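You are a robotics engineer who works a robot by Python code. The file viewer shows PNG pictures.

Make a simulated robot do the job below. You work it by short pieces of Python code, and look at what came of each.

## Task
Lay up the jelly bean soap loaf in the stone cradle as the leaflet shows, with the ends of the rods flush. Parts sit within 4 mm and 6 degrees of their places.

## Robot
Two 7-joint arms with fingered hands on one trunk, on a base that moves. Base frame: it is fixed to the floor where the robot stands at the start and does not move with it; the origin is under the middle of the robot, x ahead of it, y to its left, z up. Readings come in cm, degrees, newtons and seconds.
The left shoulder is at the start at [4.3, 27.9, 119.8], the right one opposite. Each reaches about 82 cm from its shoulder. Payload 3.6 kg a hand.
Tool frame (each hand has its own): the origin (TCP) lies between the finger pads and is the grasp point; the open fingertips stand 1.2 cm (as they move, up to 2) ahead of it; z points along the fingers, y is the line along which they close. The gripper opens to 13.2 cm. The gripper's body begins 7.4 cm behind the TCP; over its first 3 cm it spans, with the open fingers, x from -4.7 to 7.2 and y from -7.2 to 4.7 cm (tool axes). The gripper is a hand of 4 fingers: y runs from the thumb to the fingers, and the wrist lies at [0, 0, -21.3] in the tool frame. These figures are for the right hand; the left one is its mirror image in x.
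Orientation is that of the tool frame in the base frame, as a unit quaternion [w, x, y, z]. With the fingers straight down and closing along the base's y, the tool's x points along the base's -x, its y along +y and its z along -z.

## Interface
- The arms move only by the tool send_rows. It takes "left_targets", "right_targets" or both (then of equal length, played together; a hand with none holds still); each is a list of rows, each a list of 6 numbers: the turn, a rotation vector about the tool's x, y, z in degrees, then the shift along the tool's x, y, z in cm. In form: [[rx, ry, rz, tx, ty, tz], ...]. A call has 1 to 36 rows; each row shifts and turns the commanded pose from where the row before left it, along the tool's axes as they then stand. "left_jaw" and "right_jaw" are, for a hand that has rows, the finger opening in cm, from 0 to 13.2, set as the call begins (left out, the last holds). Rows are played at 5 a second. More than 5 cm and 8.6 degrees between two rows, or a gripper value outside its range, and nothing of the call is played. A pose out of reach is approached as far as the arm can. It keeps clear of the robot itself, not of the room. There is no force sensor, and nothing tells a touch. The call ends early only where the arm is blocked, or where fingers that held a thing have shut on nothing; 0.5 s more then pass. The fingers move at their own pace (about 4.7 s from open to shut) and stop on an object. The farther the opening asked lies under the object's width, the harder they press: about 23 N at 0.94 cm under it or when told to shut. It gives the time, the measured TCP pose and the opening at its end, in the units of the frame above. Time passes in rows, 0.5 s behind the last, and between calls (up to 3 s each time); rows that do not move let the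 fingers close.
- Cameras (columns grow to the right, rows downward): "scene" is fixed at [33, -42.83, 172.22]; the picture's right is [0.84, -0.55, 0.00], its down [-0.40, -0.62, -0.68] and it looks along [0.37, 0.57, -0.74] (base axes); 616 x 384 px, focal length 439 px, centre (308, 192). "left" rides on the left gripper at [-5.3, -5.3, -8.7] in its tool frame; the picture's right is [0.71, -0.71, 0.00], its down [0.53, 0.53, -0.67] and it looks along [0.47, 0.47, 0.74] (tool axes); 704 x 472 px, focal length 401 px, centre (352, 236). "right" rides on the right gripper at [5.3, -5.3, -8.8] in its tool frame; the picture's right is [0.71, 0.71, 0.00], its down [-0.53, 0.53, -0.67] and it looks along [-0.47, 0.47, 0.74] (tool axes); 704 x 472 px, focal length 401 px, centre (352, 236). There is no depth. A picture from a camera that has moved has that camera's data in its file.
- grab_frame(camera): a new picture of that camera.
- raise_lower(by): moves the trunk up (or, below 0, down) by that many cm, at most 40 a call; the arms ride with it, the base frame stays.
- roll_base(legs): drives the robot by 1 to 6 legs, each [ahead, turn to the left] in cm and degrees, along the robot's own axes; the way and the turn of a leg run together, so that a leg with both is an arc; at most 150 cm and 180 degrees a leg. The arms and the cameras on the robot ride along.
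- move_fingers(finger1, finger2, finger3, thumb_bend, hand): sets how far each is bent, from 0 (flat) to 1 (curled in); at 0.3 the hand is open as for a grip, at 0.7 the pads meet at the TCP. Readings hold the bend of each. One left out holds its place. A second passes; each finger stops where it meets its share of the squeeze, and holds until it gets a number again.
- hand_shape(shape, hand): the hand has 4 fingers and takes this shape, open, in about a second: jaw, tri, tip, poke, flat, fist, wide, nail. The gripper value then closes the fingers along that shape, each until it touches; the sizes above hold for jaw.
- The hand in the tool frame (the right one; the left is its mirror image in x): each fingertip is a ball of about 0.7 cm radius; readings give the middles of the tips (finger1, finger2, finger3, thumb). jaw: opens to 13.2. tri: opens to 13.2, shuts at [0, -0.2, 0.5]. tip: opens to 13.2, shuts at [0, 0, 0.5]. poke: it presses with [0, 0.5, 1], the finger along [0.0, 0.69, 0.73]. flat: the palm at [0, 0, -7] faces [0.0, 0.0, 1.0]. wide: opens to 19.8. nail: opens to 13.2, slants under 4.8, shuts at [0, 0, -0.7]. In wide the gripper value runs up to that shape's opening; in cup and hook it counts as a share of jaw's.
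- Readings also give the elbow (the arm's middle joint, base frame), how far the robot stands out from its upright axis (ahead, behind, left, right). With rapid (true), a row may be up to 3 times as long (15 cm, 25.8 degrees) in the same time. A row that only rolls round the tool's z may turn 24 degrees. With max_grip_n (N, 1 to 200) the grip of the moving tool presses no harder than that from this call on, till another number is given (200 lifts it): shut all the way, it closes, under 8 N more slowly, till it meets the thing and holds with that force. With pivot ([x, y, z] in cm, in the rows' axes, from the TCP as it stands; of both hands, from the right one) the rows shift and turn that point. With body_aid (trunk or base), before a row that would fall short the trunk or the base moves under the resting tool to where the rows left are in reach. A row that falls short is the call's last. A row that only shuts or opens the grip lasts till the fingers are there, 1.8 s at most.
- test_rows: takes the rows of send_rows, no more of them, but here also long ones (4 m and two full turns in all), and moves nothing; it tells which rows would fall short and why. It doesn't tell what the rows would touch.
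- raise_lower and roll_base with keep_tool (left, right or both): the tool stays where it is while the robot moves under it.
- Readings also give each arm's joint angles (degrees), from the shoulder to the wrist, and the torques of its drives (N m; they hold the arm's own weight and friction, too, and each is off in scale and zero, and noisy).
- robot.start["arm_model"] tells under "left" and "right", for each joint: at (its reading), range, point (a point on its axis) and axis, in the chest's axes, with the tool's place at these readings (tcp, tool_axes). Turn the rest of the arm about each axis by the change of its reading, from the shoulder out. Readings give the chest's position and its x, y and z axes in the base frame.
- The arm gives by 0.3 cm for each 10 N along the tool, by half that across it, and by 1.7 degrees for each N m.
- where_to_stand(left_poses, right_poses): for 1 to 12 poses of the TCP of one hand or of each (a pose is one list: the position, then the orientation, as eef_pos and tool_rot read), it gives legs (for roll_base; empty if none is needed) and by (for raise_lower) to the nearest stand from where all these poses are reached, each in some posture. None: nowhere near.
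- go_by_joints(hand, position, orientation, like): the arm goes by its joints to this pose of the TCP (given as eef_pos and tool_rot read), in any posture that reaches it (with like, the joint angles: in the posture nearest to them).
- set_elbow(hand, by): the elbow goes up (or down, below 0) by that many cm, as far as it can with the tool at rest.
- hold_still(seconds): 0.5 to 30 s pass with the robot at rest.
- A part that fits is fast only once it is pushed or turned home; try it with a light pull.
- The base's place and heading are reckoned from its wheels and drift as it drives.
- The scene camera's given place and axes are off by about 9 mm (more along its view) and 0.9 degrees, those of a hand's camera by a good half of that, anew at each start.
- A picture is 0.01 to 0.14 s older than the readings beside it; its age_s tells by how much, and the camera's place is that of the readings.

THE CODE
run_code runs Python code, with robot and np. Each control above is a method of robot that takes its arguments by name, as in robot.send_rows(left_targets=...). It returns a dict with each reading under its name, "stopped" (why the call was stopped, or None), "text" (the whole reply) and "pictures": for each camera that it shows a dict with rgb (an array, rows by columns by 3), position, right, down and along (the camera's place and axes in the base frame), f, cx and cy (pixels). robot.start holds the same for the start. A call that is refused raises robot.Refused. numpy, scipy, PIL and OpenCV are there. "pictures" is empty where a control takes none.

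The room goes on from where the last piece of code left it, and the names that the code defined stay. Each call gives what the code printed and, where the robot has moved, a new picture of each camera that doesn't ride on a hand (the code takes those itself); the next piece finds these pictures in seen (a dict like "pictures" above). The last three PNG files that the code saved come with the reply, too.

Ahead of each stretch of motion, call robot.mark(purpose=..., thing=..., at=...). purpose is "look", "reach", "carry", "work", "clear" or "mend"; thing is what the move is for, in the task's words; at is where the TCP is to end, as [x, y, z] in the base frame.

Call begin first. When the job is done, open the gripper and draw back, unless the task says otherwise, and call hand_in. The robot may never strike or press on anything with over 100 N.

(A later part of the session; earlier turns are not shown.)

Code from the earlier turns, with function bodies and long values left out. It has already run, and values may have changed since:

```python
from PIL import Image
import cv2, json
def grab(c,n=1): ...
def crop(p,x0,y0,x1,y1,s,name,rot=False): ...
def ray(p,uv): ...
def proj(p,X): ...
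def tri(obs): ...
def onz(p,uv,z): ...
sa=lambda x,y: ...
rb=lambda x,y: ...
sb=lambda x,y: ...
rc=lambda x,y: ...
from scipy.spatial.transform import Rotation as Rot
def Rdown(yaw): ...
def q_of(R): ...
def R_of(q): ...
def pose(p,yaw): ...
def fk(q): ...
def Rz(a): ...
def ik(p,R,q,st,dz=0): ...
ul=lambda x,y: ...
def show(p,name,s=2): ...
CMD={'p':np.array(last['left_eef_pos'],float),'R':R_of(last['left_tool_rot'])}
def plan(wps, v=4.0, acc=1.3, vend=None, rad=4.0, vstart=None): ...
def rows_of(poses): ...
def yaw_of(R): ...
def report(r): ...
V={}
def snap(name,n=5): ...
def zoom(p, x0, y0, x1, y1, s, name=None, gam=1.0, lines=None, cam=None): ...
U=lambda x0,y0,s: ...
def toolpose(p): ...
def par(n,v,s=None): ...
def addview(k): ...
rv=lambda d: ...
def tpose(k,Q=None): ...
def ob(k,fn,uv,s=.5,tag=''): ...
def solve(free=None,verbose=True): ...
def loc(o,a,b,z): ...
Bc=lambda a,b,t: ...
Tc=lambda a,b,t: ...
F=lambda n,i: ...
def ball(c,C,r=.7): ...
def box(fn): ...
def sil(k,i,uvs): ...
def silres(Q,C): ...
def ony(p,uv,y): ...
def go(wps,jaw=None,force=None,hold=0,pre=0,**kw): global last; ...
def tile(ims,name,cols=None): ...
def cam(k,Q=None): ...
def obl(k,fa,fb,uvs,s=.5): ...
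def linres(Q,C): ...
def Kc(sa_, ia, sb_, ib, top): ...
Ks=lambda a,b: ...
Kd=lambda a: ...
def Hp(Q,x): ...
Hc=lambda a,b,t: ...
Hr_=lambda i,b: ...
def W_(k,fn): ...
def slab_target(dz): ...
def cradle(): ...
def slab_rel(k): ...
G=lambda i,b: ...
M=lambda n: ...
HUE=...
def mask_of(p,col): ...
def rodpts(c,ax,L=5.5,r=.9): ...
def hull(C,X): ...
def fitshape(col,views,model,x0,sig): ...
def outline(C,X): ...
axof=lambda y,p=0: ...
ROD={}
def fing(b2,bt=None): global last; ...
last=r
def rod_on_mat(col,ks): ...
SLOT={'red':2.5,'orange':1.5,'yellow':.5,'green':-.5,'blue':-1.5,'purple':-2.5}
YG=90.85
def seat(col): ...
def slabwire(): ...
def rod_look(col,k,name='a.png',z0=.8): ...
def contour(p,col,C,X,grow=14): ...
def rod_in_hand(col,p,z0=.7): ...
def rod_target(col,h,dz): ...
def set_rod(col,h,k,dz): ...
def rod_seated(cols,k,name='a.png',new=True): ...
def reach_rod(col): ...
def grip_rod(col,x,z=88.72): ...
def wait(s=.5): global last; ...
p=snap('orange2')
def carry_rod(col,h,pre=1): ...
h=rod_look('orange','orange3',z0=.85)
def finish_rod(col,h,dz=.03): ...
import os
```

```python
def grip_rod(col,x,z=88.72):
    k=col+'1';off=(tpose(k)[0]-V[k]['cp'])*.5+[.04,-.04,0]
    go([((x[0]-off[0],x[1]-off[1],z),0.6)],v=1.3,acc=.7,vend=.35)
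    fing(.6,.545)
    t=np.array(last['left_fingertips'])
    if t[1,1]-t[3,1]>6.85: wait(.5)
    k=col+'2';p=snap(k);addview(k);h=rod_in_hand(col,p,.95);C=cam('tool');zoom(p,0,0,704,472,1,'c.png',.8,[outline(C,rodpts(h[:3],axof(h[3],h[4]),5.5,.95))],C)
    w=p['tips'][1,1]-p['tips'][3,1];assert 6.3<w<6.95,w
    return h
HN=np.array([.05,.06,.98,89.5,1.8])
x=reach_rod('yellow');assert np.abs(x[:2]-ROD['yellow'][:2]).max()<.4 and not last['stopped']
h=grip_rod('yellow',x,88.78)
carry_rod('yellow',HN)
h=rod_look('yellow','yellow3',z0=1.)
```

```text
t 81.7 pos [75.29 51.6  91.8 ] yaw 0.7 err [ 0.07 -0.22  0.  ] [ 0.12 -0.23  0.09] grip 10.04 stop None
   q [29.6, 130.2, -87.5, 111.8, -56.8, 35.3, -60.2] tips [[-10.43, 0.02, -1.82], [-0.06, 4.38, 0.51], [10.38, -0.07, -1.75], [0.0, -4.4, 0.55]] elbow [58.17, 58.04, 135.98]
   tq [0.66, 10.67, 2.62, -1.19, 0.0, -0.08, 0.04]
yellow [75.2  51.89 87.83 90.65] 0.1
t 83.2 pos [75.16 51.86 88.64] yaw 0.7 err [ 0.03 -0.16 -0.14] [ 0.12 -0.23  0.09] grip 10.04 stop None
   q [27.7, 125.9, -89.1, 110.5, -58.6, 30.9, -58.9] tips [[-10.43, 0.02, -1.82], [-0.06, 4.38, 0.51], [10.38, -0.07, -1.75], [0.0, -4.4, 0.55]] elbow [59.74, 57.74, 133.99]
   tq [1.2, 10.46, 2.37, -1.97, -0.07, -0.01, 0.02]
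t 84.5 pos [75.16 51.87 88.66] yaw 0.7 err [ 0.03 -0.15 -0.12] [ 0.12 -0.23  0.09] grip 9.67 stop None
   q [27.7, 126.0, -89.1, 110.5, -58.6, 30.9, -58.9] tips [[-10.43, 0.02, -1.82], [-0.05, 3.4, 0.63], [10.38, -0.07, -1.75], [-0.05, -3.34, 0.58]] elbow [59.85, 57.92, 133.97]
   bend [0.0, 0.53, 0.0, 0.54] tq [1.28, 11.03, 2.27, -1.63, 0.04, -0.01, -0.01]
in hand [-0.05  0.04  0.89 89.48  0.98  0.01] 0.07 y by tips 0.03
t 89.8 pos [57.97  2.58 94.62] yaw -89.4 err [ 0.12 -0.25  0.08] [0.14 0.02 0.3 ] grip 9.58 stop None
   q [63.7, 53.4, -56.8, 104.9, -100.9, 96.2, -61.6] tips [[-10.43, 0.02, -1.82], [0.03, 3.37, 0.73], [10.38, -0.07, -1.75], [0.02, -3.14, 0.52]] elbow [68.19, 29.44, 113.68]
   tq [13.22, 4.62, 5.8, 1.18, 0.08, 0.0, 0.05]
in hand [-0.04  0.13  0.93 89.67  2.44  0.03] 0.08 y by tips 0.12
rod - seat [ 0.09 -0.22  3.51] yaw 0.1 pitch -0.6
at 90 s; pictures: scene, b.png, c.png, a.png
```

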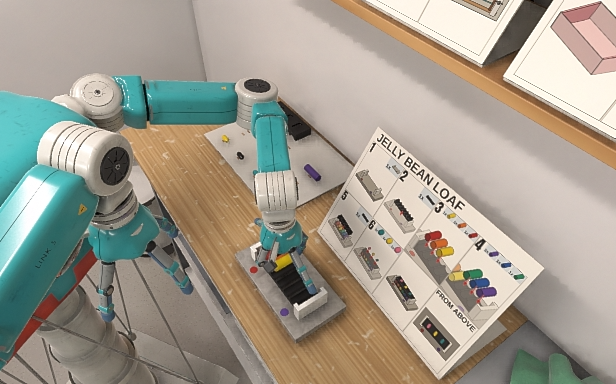

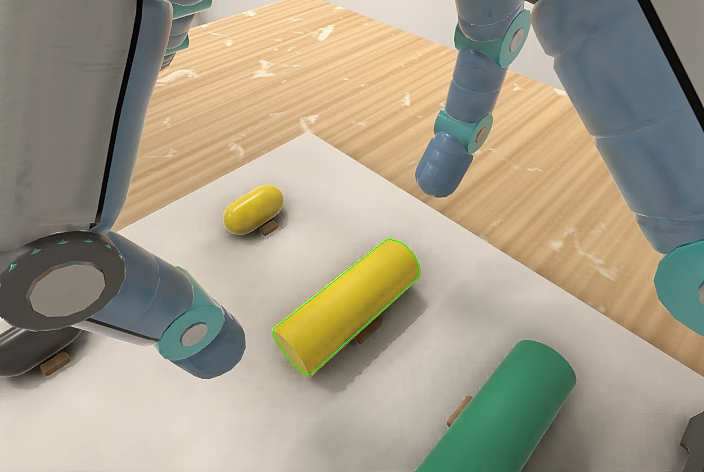

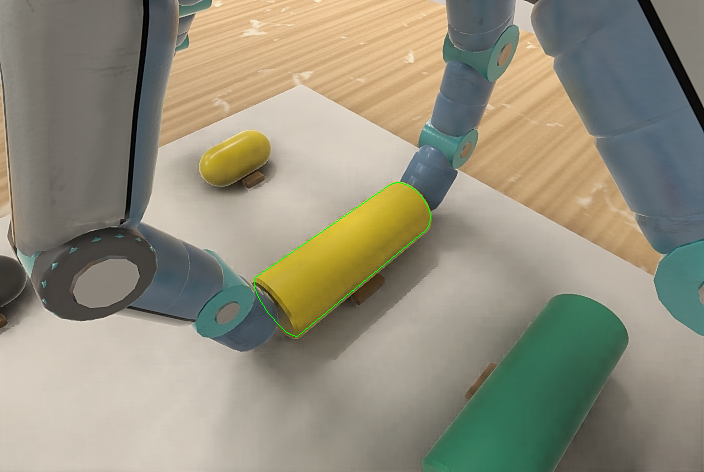

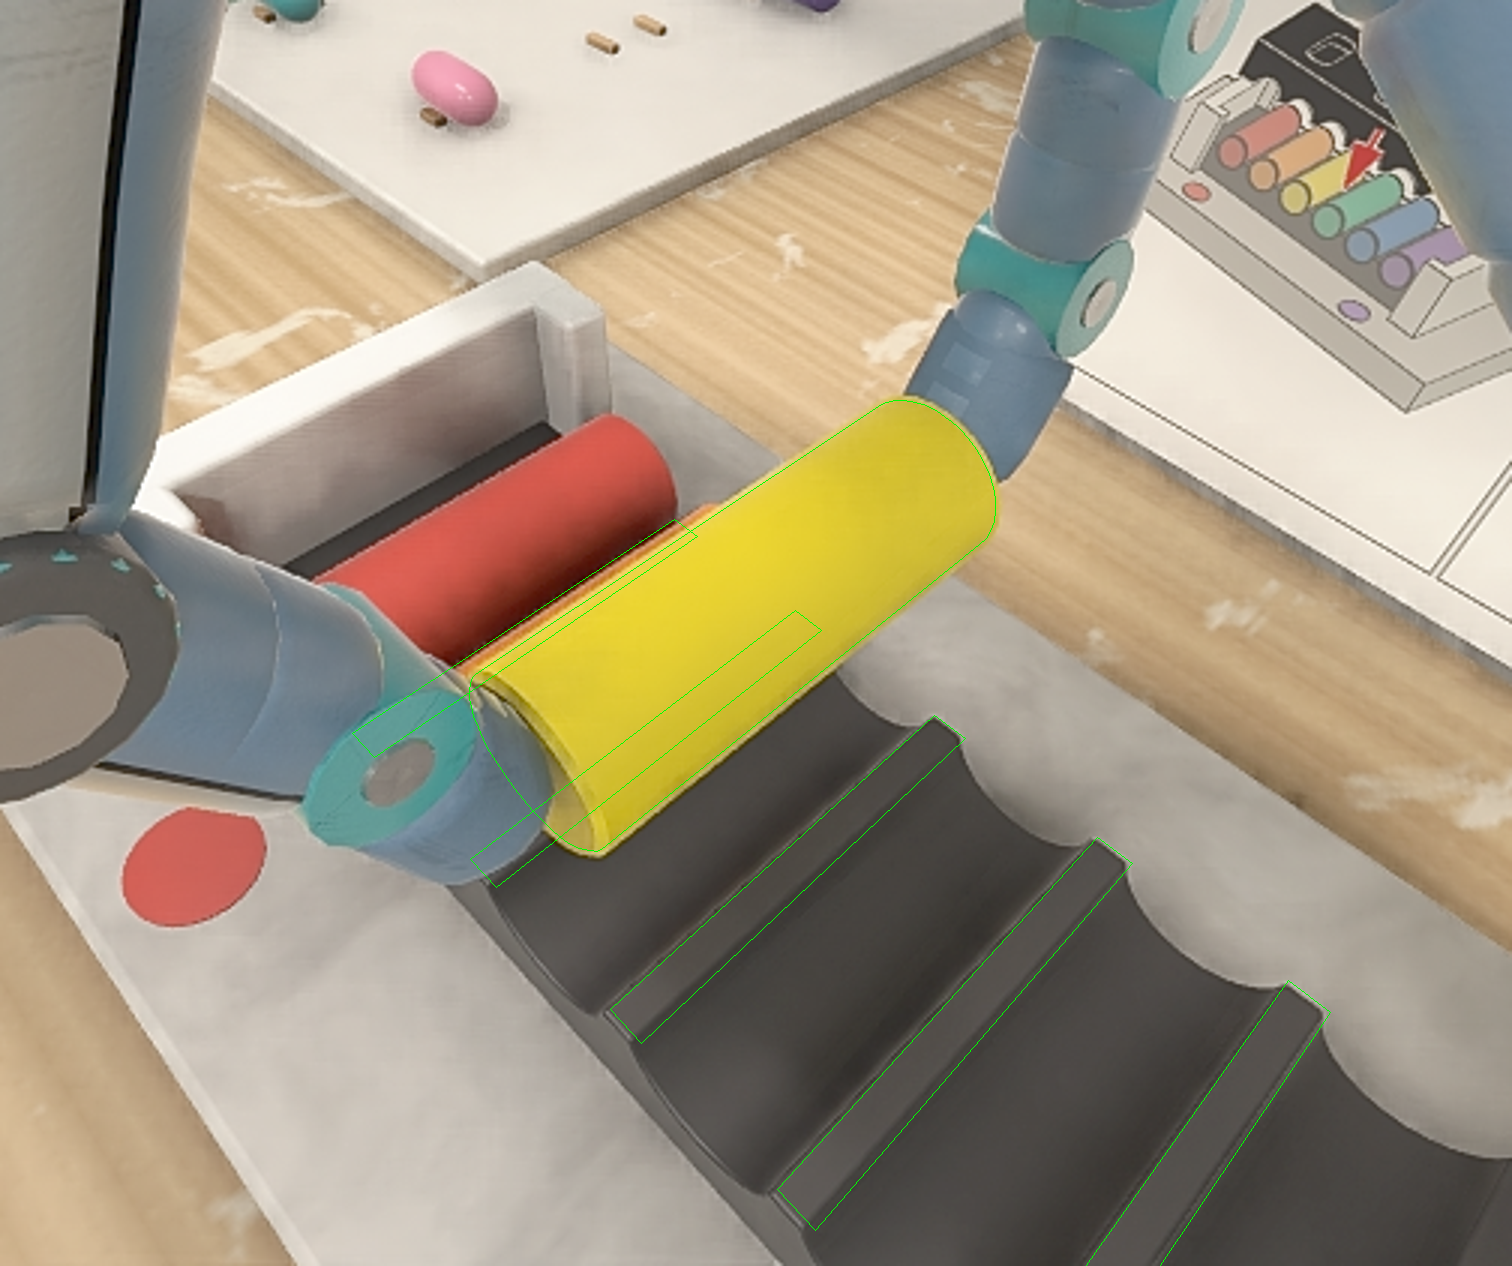

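```python
ROLL={'yellow':-3,'green':3}
def rod_target(col,h,dz):
    a=Rdown(0)@axof(h[3]);yaw=YG-90-np.degrees(np.arctan2(a[1],a[0]));R=Rdown(yaw)
    a=R@axof(h[3],h[4]);R=rv(axof(YG-90)*ROLL.get(col,0))@Rot.from_rotvec(np.cross(a,axof(YG-90))).as_matrix()@R
    return seat(col)+[0,0,dz]-R@h[:3],R
def set_rod(col,h,k,dz):
    pt,R=rod_target(col,h,dz);off=(tpose(k)[0]-V[k]['cp'])*.4+np.array([.05,-.12,.05])*.6;print('off',off)
    go([(pt-off+[0,0,1.5],R),(pt-off,R)],v=.9,acc=.5,vend=.2,rad=.7)
h[0]=.02
finish_rod('yellow',h,.03);os.remove('b.png')
```

```text
off [ 0.06 -0.17  0.05]
t 91.4 pos [57.9   2.82 91.08] yaw -89.3 err [ 0.14 -0.14  0.02] [0.38 0.2  0.07] grip 9.58 stop None
   q [59.6, 53.6, -58.4, 106.7, -106.3, 90.9, -61.0] tips [[-10.43, 0.02, -1.82], [0.03, 3.37, 0.73], [10.38, -0.07, -1.75], [0.02, -3.14, 0.52]] elbow [68.3, 30.56, 112.34]
   tq [12.16, 4.88, 5.09, 1.22, -0.27, -0.28, -0.1]
in hand [-0.05  0.13  0.87 88.89  4.09  0.03] 0.09 y by tips 0.12
rod - seat [-0.02 -0.07  0.06] yaw 0.8 pitch -1.9
t 92.7 pos [57.93  2.82 91.03] yaw -89.3 err [ 0.17 -0.14 -0.03] [0.38 0.2  0.07] grip 9.99 stop None
   q [59.5, 53.6, -58.5, 106.7, -106.4, 90.9, -61.0] tips [[-10.43, 0.02, -1.82], [0.05, 4.36, 0.66], [10.38, -0.07, -1.75], [-0.01, -4.29, 0.52]] elbow [68.3, 30.56, 112.34]
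   bend [0.0, 0.48, 0.0, 0.47] tq [13.04, 4.54, 5.49, 1.52, 0.0, -0.04, 0.0]
yellow off seat [ 0.01  0.02 -0.01 -0.35  0.06] 0.12
at 93 s; pictures: scene, a.png
```

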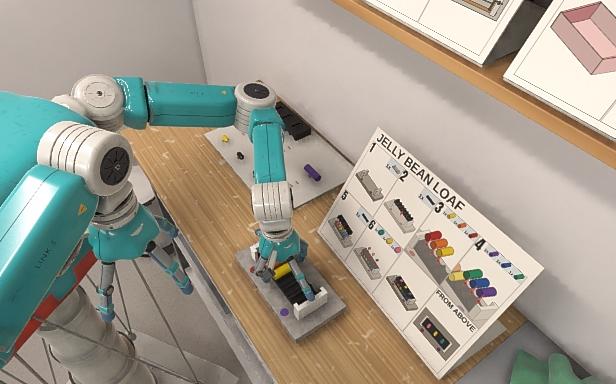

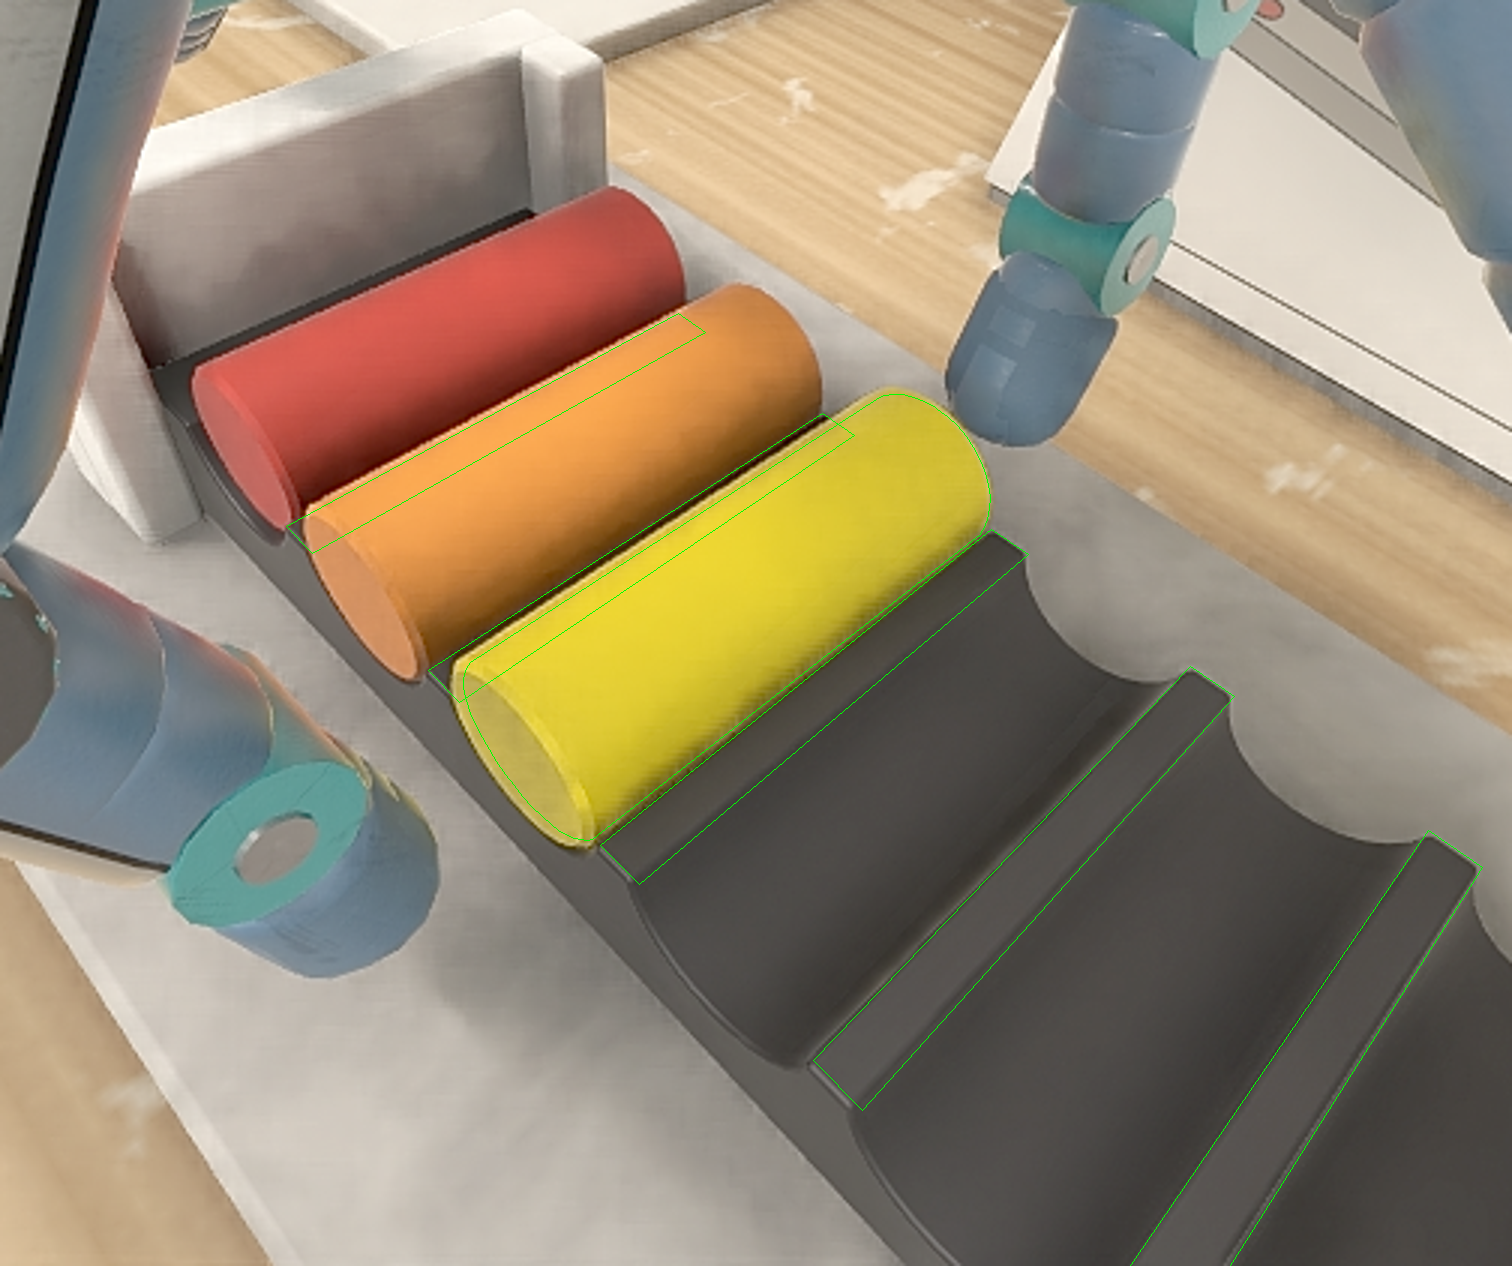

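```python
x=reach_rod('green');assert np.abs(x[:2]-ROD['green'][:2]).max()<.4 and not last['stopped']
h=grip_rod('green',x,88.8)
carry_rod('green',HN)
h=rod_look('green','green3',z0=1.)
os.remove('b.png')
```

```text
t 97.2 pos [81.28 51.76 91.86] yaw 0.5 err [ 0.09 -0.1   0.06] [ 0.   -0.11 -0.14] grip 9.98 stop None
   q [25.9, 123.7, -80.8, 96.8, -49.1, 42.9, -68.3] tips [[-10.43, 0.02, -1.82], [0.0, 4.26, 0.45], [10.38, -0.07, -1.75], [-0.01, -4.29, 0.52]] elbow [60.95, 57.25, 133.16]
   tq [1.59, 12.21, 2.61, -2.47, -0.07, -0.08, -0.03]
green [81.2  52.03 87.8  90.39] 0.25
t 98.9 pos [81.15 51.91 88.77] yaw 0.5 err [ 0.04 -0.23 -0.03] [ 0.   -0.11 -0.14] grip 9.98 stop None
   q [24.5, 120.0, -82.4, 95.6, -49.7, 39.0, -68.3] tips [[-10.43, 0.02, -1.82], [0.0, 4.26, 0.45], [10.38, -0.07, -1.75], [-0.01, -4.29, 0.52]] elbow [61.81, 57.13, 131.64]
   tq [1.76, 11.99, 2.93, -2.68, -0.03, -0.07, -0.02]
t 100.2 pos [81.13 52.14 88.78] yaw 0.5 err [ 0.02  0.   -0.02] [ 0.   -0.11 -0.14] grip 9.65 stop None
   q [24.5, 120.2, -82.4, 95.8, -49.7, 38.9, -68.3] tips [[-10.43, 0.02, -1.82], [-0.01, 3.57, 0.63], [10.38, -0.07, -1.75], [0.0, -3.41, 0.52]] elbow [61.61, 57.21, 131.62]
   bend [0.0, 0.53, 0.0, 0.53] tq [2.37, 11.76, 2.36, -2.08, 0.01, -0.02, -0.05]
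t 100.7 pos [81.12 52.13 88.83] yaw 0.5 err [ 0.01 -0.01  0.03] [ 0.   -0.11 -0.14] grip 9.65 stop None
   q [24.5, 120.2, -82.4, 95.8, -49.7, 39.0, -68.3] tips [[-10.43, 0.02, -1.82], [0.05, 3.45, 0.75], [10.38, -0.07, -1.75], [0.03, -3.34, 0.62]] elbow [61.61, 57.21, 131.62]
   bend [0.0, 0.53, 0.0, 0.55]
in hand [-0.16  0.08  0.94 89.8   0.59 -0.07] 0.1 y by tips 0.06
t 106.0 pos [57.95  0.12 94.56] yaw -89.5 err [ 0.06 -0.16  0.03] [0.06 0.14 0.27] grip 9.63 stop None
   q [68.2, 48.8, -60.8, 96.3, -99.2, 96.7, -63.9] tips [[-10.43, 0.02, -1.82], [0.05, 3.45, 0.75], [10.38, -0.07, -1.75], [-0.09, -3.21, 0.52]] elbow [67.19, 26.24, 114.57]
   tq [13.98, 4.24, 5.43, 1.06, -0.05, -0.03, -0.06]
in hand [-0.15  0.12  1.08 89.84  2.07  0.01] 0.08 y by tips 0.12
rod - seat [-0.   -0.24  3.29] yaw -0.0 pitch -0.4
at 106 s; pictures: scene, c.png, a.png
```

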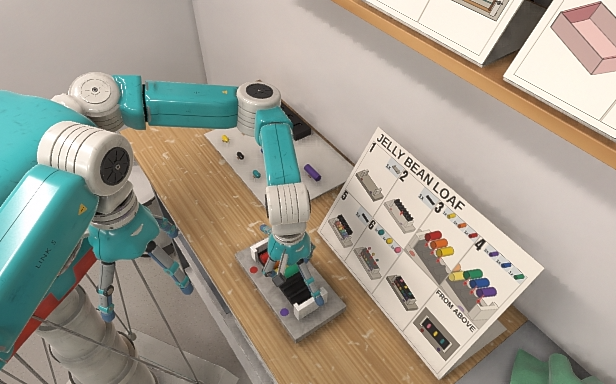

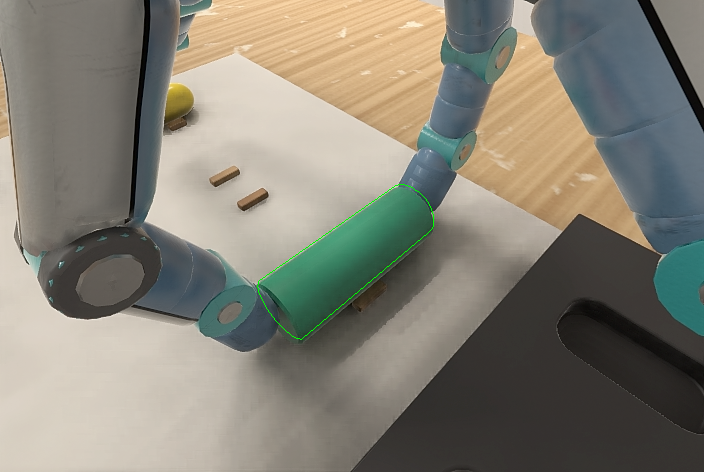

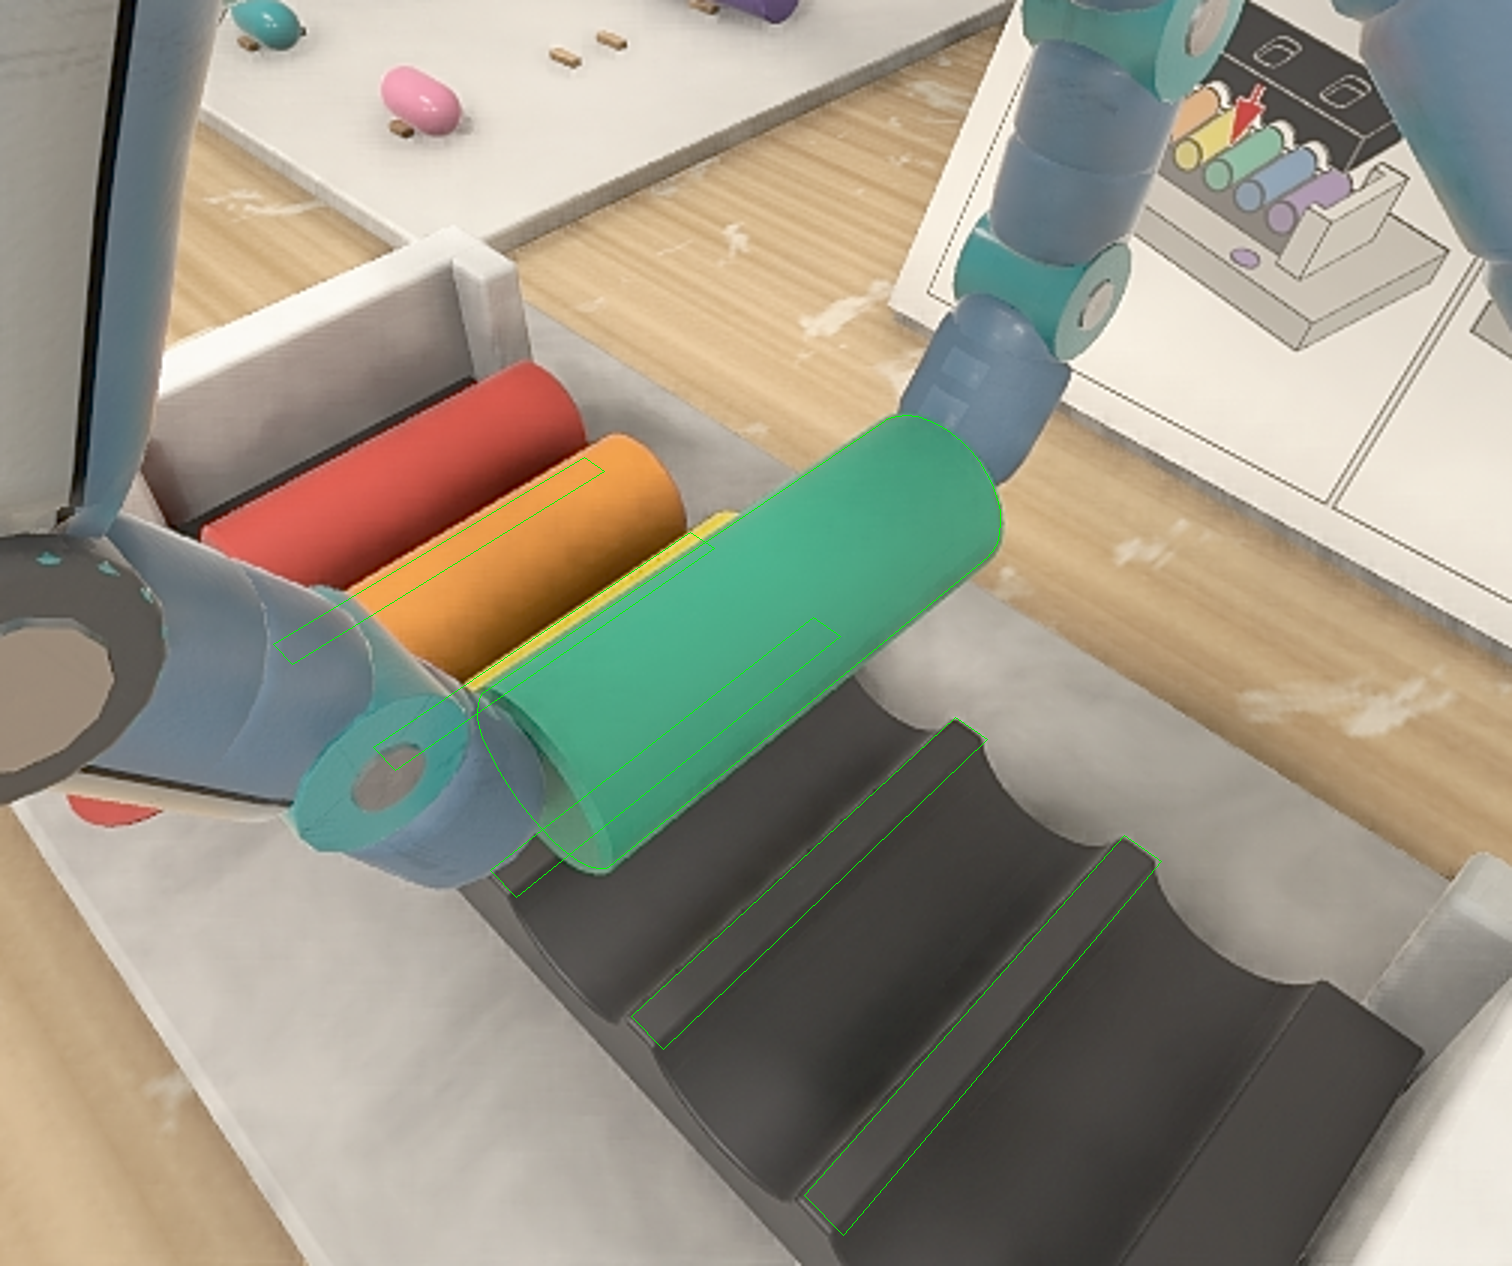

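```python
finish_rod('green',h,.03);os.remove('b.png')
hs=cv2.cvtColor(V['r2']['rgb'][::-1,::-1].copy(),cv2.COLOR_RGB2HSV)
for xy in [(500,300),(450,290),(560,230),(350,400),(540,320),(600,280),(880,360),(545,640),(380,560),(845,330)]:print(xy,hs[xy[1]//2,xy[0]//2])
HUE['blue']=(111,5,105)
tile([Image.fromarray(mask_of(V[k],'blue')[::-1,::-1]*255) for k in('r1','r2')],'b.png')
```

```text
off [ 0.03 -0.14  0.03]
t 107.9 pos [57.88  0.37 91.31] yaw -89.4 err [ 0.03 -0.12  0.07] [-0.18  0.18  0.01] grip 9.63 stop None
   q [65.5, 48.0, -62.7, 96.1, -102.4, 93.5, -64.0] tips [[-10.43, 0.02, -1.82], [0.05, 3.45, 0.75], [10.38, -0.07, -1.75], [-0.09, -3.21, 0.52]] elbow [67.06, 26.64, 113.15]
   tq [14.45, 3.35, 5.02, 0.94, -0.03, -0.05, 0.01]
in hand [-0.16  0.14  0.98 89.49  2.84  0.  ] 0.09 y by tips 0.12
rod - seat [-0.11 -0.04  0.08] yaw 0.4 pitch -0.9
t 108.9 pos [57.86  0.34 91.29] yaw -89.4 err [ 0.01 -0.15  0.05] [-0.18  0.18  0.01] grip 9.99 stop None
   q [65.5, 47.9, -62.7, 96.0, -102.4, 93.5, -64.0] tips [[-10.43, 0.02, -1.82], [-0.02, 4.13, 0.6], [10.38, -0.07, -1.75], [0.01, -4.29, 0.54]] elbow [67.06, 26.64, 113.15]
   bend [0.0, 0.48, 0.0, 0.47] tq [14.19, 4.86, 5.32, 1.47, -0.01, 0.04, -0.04]
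green off seat [-0.16  0.02  0.01 -0.21  0.01] 0.07
(500, 300) [109 140  71]
(450, 290) [109 153 102]
(560, 230) [109 147 132]
(350, 400) [111  80 121]
(540, 320) [111 102  50]
(600, 280) [111 111  60]
(880, 360) [103  86  68]
(545, 640) [104  75  71]
(380, 560) [104  70  80]
(845, 330) [104  78 127]
at 109 s; pictures: scene, a.png, b.png
```

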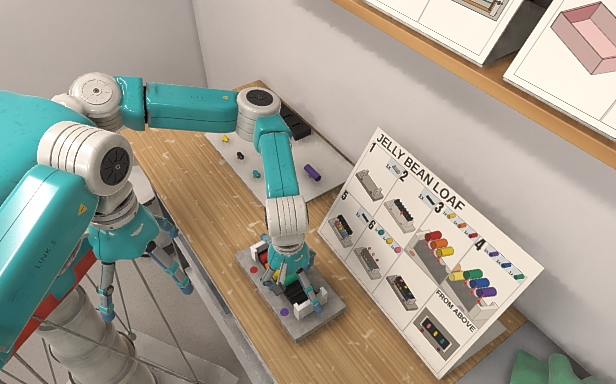

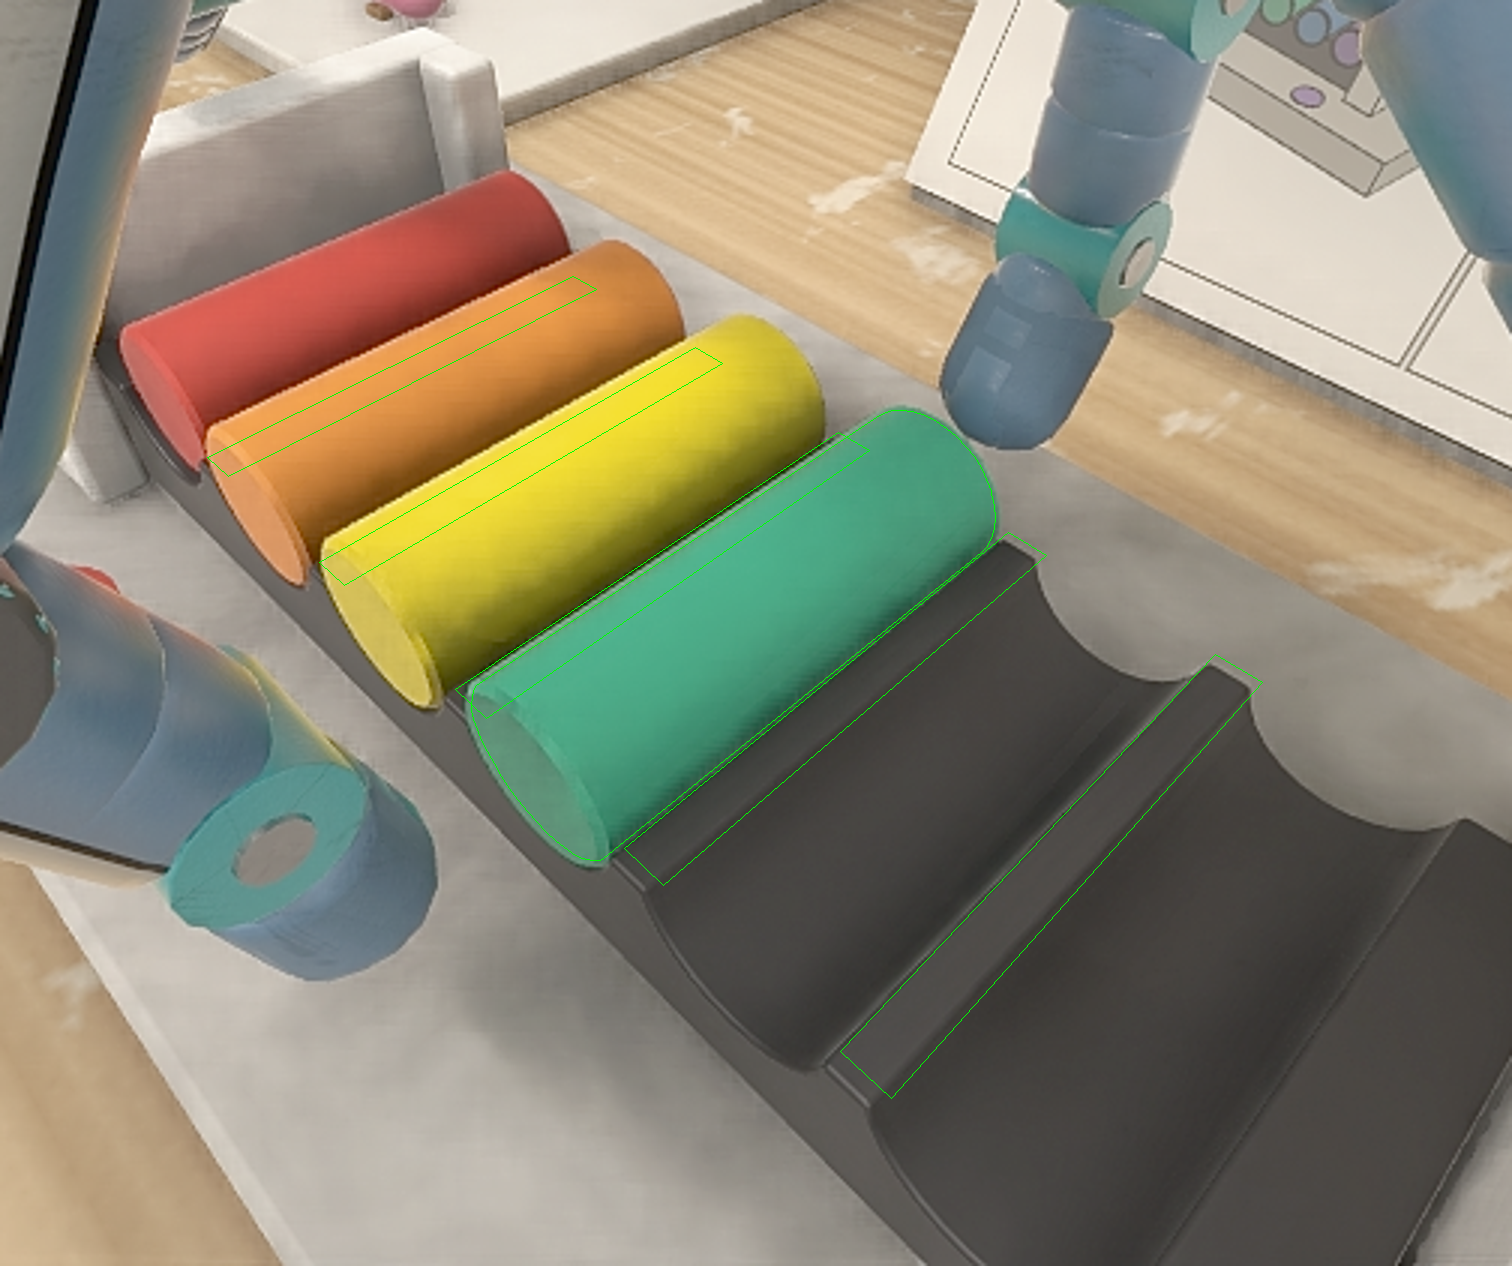

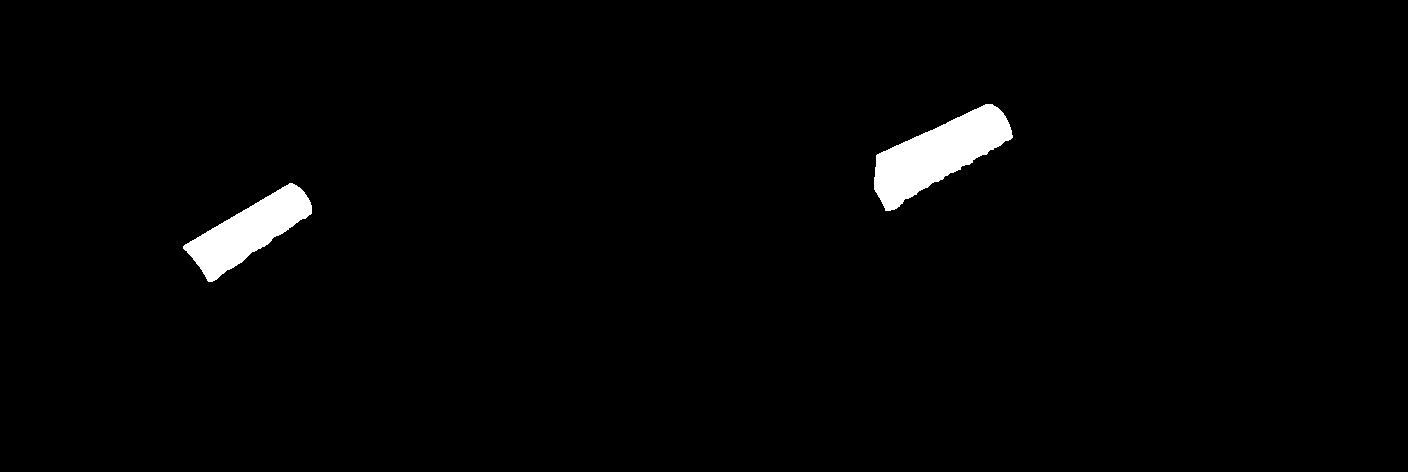

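```python
HUE['blue']=(115,7,50);ROD['blue'][:2]=[75.36,38.88]
x=reach_rod('blue');assert np.abs(x[:2]-ROD['blue'][:2]).max()<.3 and not last['stopped']
h=grip_rod('blue',x,88.75)
carry_rod('blue',HN)
h=rod_look('blue','blue3',z0=1.)
os.remove('b.png')
```

```text
t 113.5 pos [75.41 38.75 91.64] yaw 0.7 err [ 0.05 -0.13 -0.16] [0.11 0.12 0.09] grip 9.99 stop None
   q [26.4, 119.4, -64.0, 115.1, -73.8, 47.8, -29.0] tips [[-10.43, 0.02, -1.82], [0.02, 4.28, 0.56], [10.38, -0.07, -1.75], [0.01, -4.29, 0.54]] elbow [61.96, 56.35, 131.92]
   tq [3.08, 10.27, 4.11, -1.42, -0.08, -0.03, 0.01]
blue [75.33 38.88 87.84 90.7 ] 0.2
t 115.0 pos [75.27 38.83 88.78] yaw 0.7 err [ 0.   -0.15  0.03] [0.11 0.   0.09] grip 9.99 stop None
   q [24.4, 115.8, -64.9, 114.2, -78.1, 45.0, -26.3] tips [[-10.43, 0.02, -1.82], [0.02, 4.28, 0.56], [10.38, -0.07, -1.75], [0.01, -4.29, 0.54]] elbow [63.25, 55.99, 130.27]
   tq [3.77, 10.55, 3.45, -0.86, -0.03, 0.03, 0.02]
t 116.3 pos [75.25 38.84 88.78] yaw 0.7 err [-0.02 -0.14  0.03] [0.11 0.   0.09] grip 9.61 stop None
   q [24.4, 115.8, -64.9, 114.2, -78.1, 45.1, -26.3] tips [[-10.43, 0.02, -1.82], [0.05, 3.52, 0.5], [10.38, -0.07, -1.75], [-0.06, -3.43, 0.48]] elbow [63.25, 55.99, 130.27]
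   bend [0.0, 0.53, 0.0, 0.53] tq [3.99, 10.58, 3.89, -0.81, 0.02, -0.07, -0.02]
t 116.8 pos [75.25 38.82 88.82] yaw 0.7 err [-0.02 -0.16  0.07] [0.11 0.   0.09] grip 9.67 stop None
   q [24.4, 115.8, -64.9, 114.2, -78.0, 45.1, -26.3] tips [[-10.43, 0.02, -1.82], [0.0, 3.36, 0.7], [10.38, -0.07, -1.75], [0.06, -3.31, 0.56]] elbow [63.25, 55.99, 130.27]
   bend [0.0, 0.53, 0.0, 0.55]
in hand [-0.1   0.04  0.95 89.35  1.01  0.02] 0.07 y by tips 0.02
t 121.9 pos [58.02 -2.4  94.51] yaw -89.5 err [ 0.1  -0.23 -0.03] [-0.27  0.1   0.13] grip 9.63 stop None
   q [68.2, 46.3, -59.7, 93.0, -102.0, 94.8, -65.5] tips [[-10.43, 0.02, -1.82], [0.0, 3.36, 0.7], [10.38, -0.07, -1.75], [-0.05, -3.32, 0.45]] elbow [66.3, 25.2, 114.3]
   tq [13.86, 4.08, 5.28, 1.15, -0.06, -0.06, 0.0]
in hand [-0.15  0.04  0.92 89.01  2.5   0.03] 0.09 y by tips 0.02
rod - seat [ 0.01 -0.27  3.42] yaw 0.6 pitch -0.8
at 122 s; pictures: scene, c.png, a.png
```

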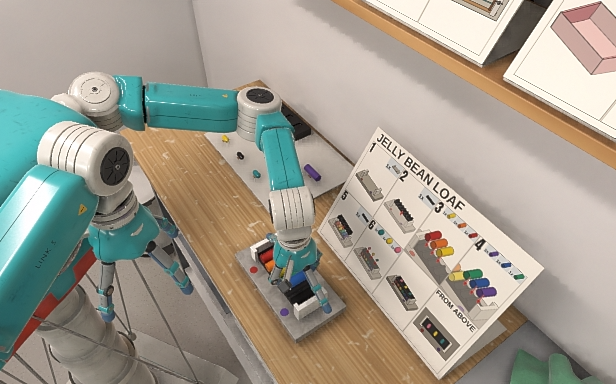

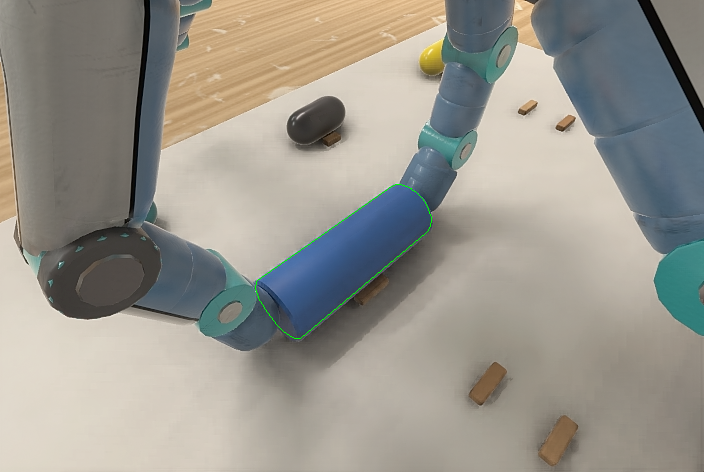

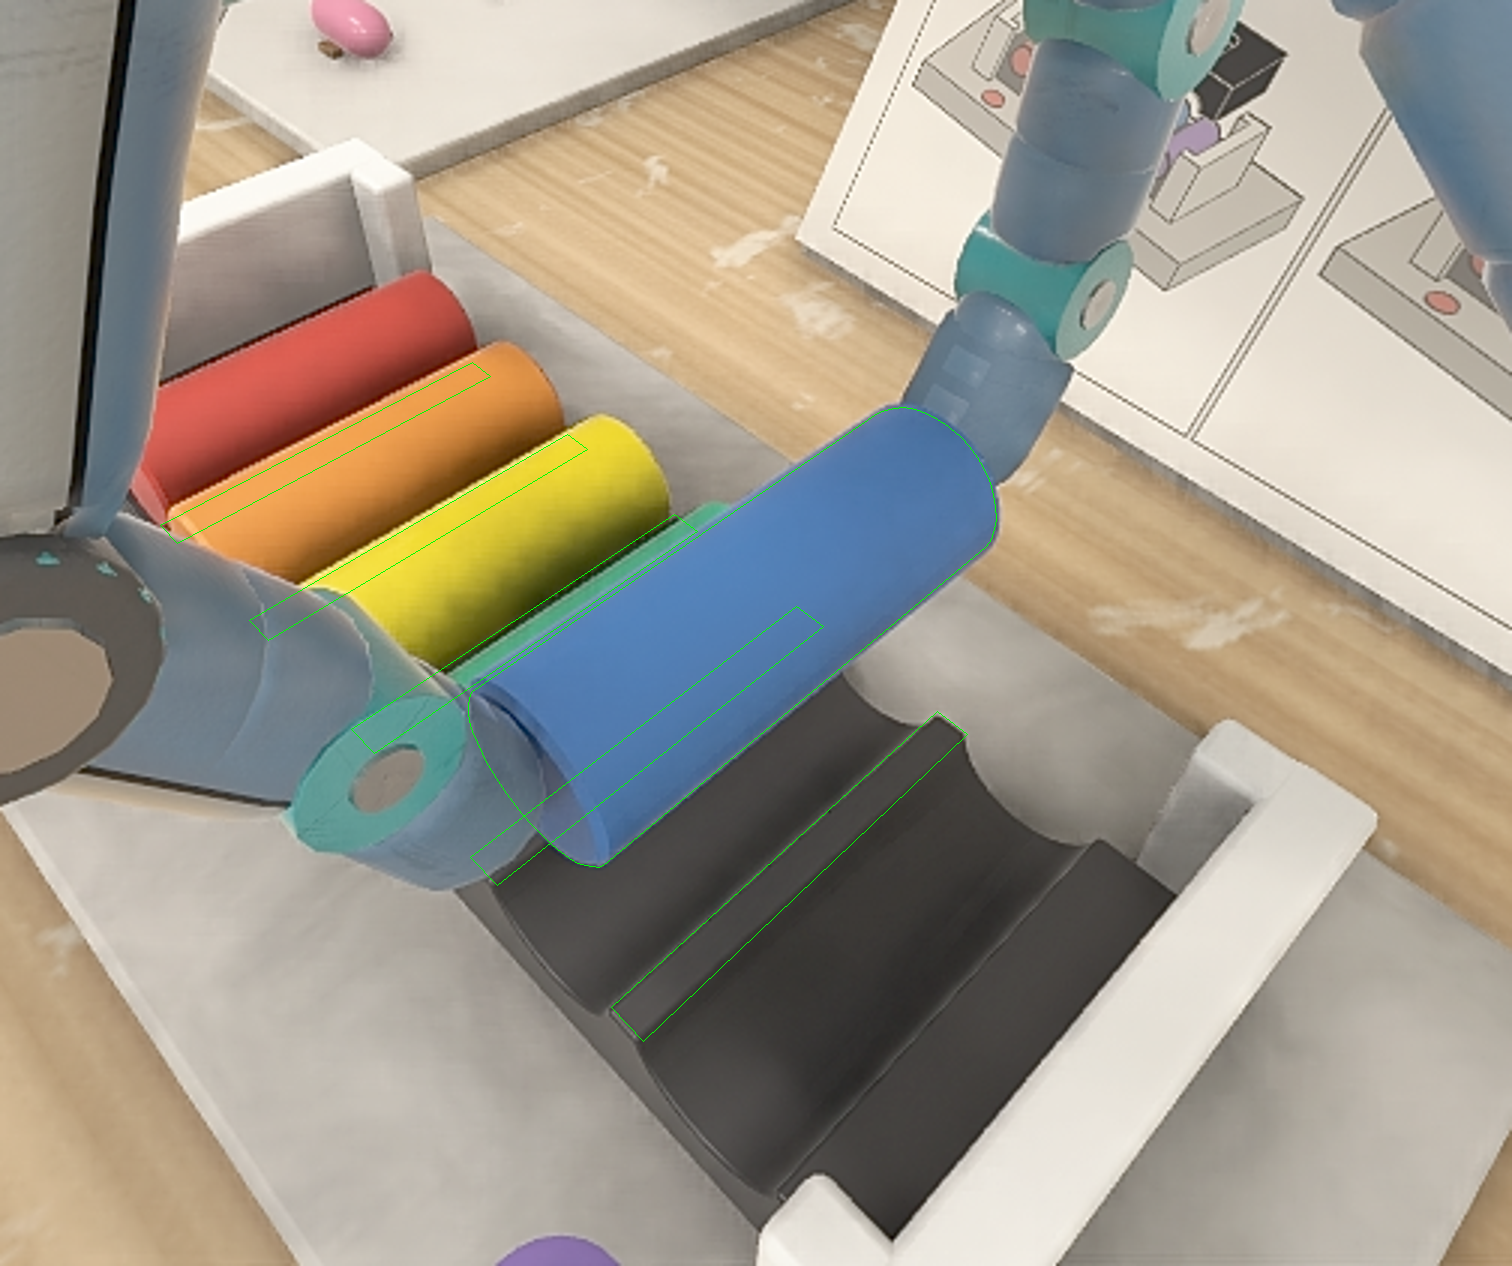

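```python
ok=finish_rod('blue',h,.04);os.rename('a.png','d.png')
if ok:
    x=reach_rod('purple');assert np.abs(x[:2]-ROD['purple'][:2]).max()<.3 and not last['stopped']
    h=grip_rod('purple',x,88.72)
    carry_rod('purple',HN)
    h=rod_look('purple','purple3',z0=1.)
    os.remove('b.png');os.remove('c.png')
```

```text
off [ 0.06 -0.15  0.02]
t 123.5 pos [58.02 -2.07 91.09] yaw -90.2 err [ 0.1  -0.13 -0.01] [-0.12 -0.02 -0.03] grip 9.63 stop None
   q [65.8, 45.3, -61.9, 92.4, -105.0, 92.0, -66.0] tips [[-10.43, 0.02, -1.82], [0.0, 3.36, 0.7], [10.38, -0.07, -1.75], [-0.05, -3.32, 0.45]] elbow [66.28, 25.48, 112.55]
   tq [14.09, 4.75, 5.65, 1.3, -0.1, -0.06, 0.03]
in hand [-0.14  0.04  0.95 89.67  1.65  0.02] 0.11 y by tips 0.02
rod - seat [-0.01 -0.01  0.1 ] yaw -0.6 pitch 0.8
t 124.5 pos [58.03 -2.11 91.26] yaw -90.2 err [ 0.11 -0.17  0.16] [-0.12 -0.02 -0.03] grip 9.99 stop None
   q [65.8, 45.1, -61.9, 92.1, -105.0, 91.9, -66.1] tips [[-10.43, 0.02, -1.82], [0.05, 4.22, 0.63], [10.38, -0.07, -1.75], [0.01, -4.36, 0.45]] elbow [66.03, 25.45, 112.8]
   bend [0.0, 0.49, 0.0, 0.47] tq [14.02, 4.13, 5.59, 1.43, 0.0, 0.01, -0.08]
blue off seat [-0.02  0.08  0.03 -0.13  0.03] 0.1
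t 129.0 pos [81.6  25.76 91.77] yaw 0.6 err [ 0.09 -0.22 -0.03] [ 0.11  0.   -0.03] grip 9.99 stop None
   q [36.3, 92.2, -49.1, 93.7, -86.1, 74.4, -21.3] tips [[-10.43, 0.02, -1.82], [0.0, 4.32, 0.6], [10.38, -0.07, -1.75], [0.01, -4.36, 0.45]] elbow [68.39, 50.21, 120.86]
   tq [7.68, 10.4, 5.39, 0.04, -0.01, -0.07, -0.01]
purple [81.49 25.97 87.81 90.79] 0.09
t 130.5 pos [81.49 25.9  88.82] yaw 0.6 err [ 0.03 -0.25  0.1 ] [ 0.11  0.   -0.03] grip 9.99 stop None
   q [34.3, 90.0, -50.3, 92.4, -88.1, 71.3, -21.4] tips [[-10.43, 0.02, -1.82], [0.0, 4.32, 0.6], [10.38, -0.07, -1.75], [0.01, -4.36, 0.45]] elbow [68.43, 50.15, 119.57]
   tq [7.62, 10.29, 5.01, -0.37, -0.04, -0.03, -0.02]
t 131.7 pos [81.46 25.91 88.77] yaw 0.6 err [ 0.   -0.24  0.05] [ 0.11  0.   -0.03] grip 9.65 stop None
   q [34.2, 90.0, -50.3, 92.5, -88.2, 71.2, -21.3] tips [[-10.43, 0.02, -1.82], [-0.01, 3.41, 0.61], [10.38, -0.07, -1.75], [-0.01, -3.43, 0.56]] elbow [68.43, 50.15, 119.57]
   bend [0.0, 0.53, 0.0, 0.54] tq [8.05, 10.69, 5.28, -0.19, 0.02, -0.02, -0.05]
in hand [-0.12  0.03  0.71 89.21  1.07 -0.03] 0.08 y by tips -0.01
t 137.3 pos [58.14 -4.87 94.47] yaw -89.3 err [ 0.18 -0.2  -0.07] [-0.19  0.02  0.3 ] grip 9.63 stop None
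   q [70.3, 42.3, -60.3, 86.0, -102.5, 94.7, -67.9] tips [[-10.43, 0.02, -1.82], [-0.05, 3.44, 0.77], [10.38, -0.07, -1.75], [-0.02, -3.27, 0.58]] elbow [65.33, 23.07, 114.13]
   tq [14.78, 4.69, 5.35, 1.41, -0.02, -0.04, -0.05]
in hand [-0.05  0.08  0.87 89.47  2.55  0.02] 0.09 y by tips 0.08
rod - seat [ 0.1  -0.13  3.39] yaw 0.3 pitch -0.7
at 137 s; pictures: scene, d.png, a.png
```

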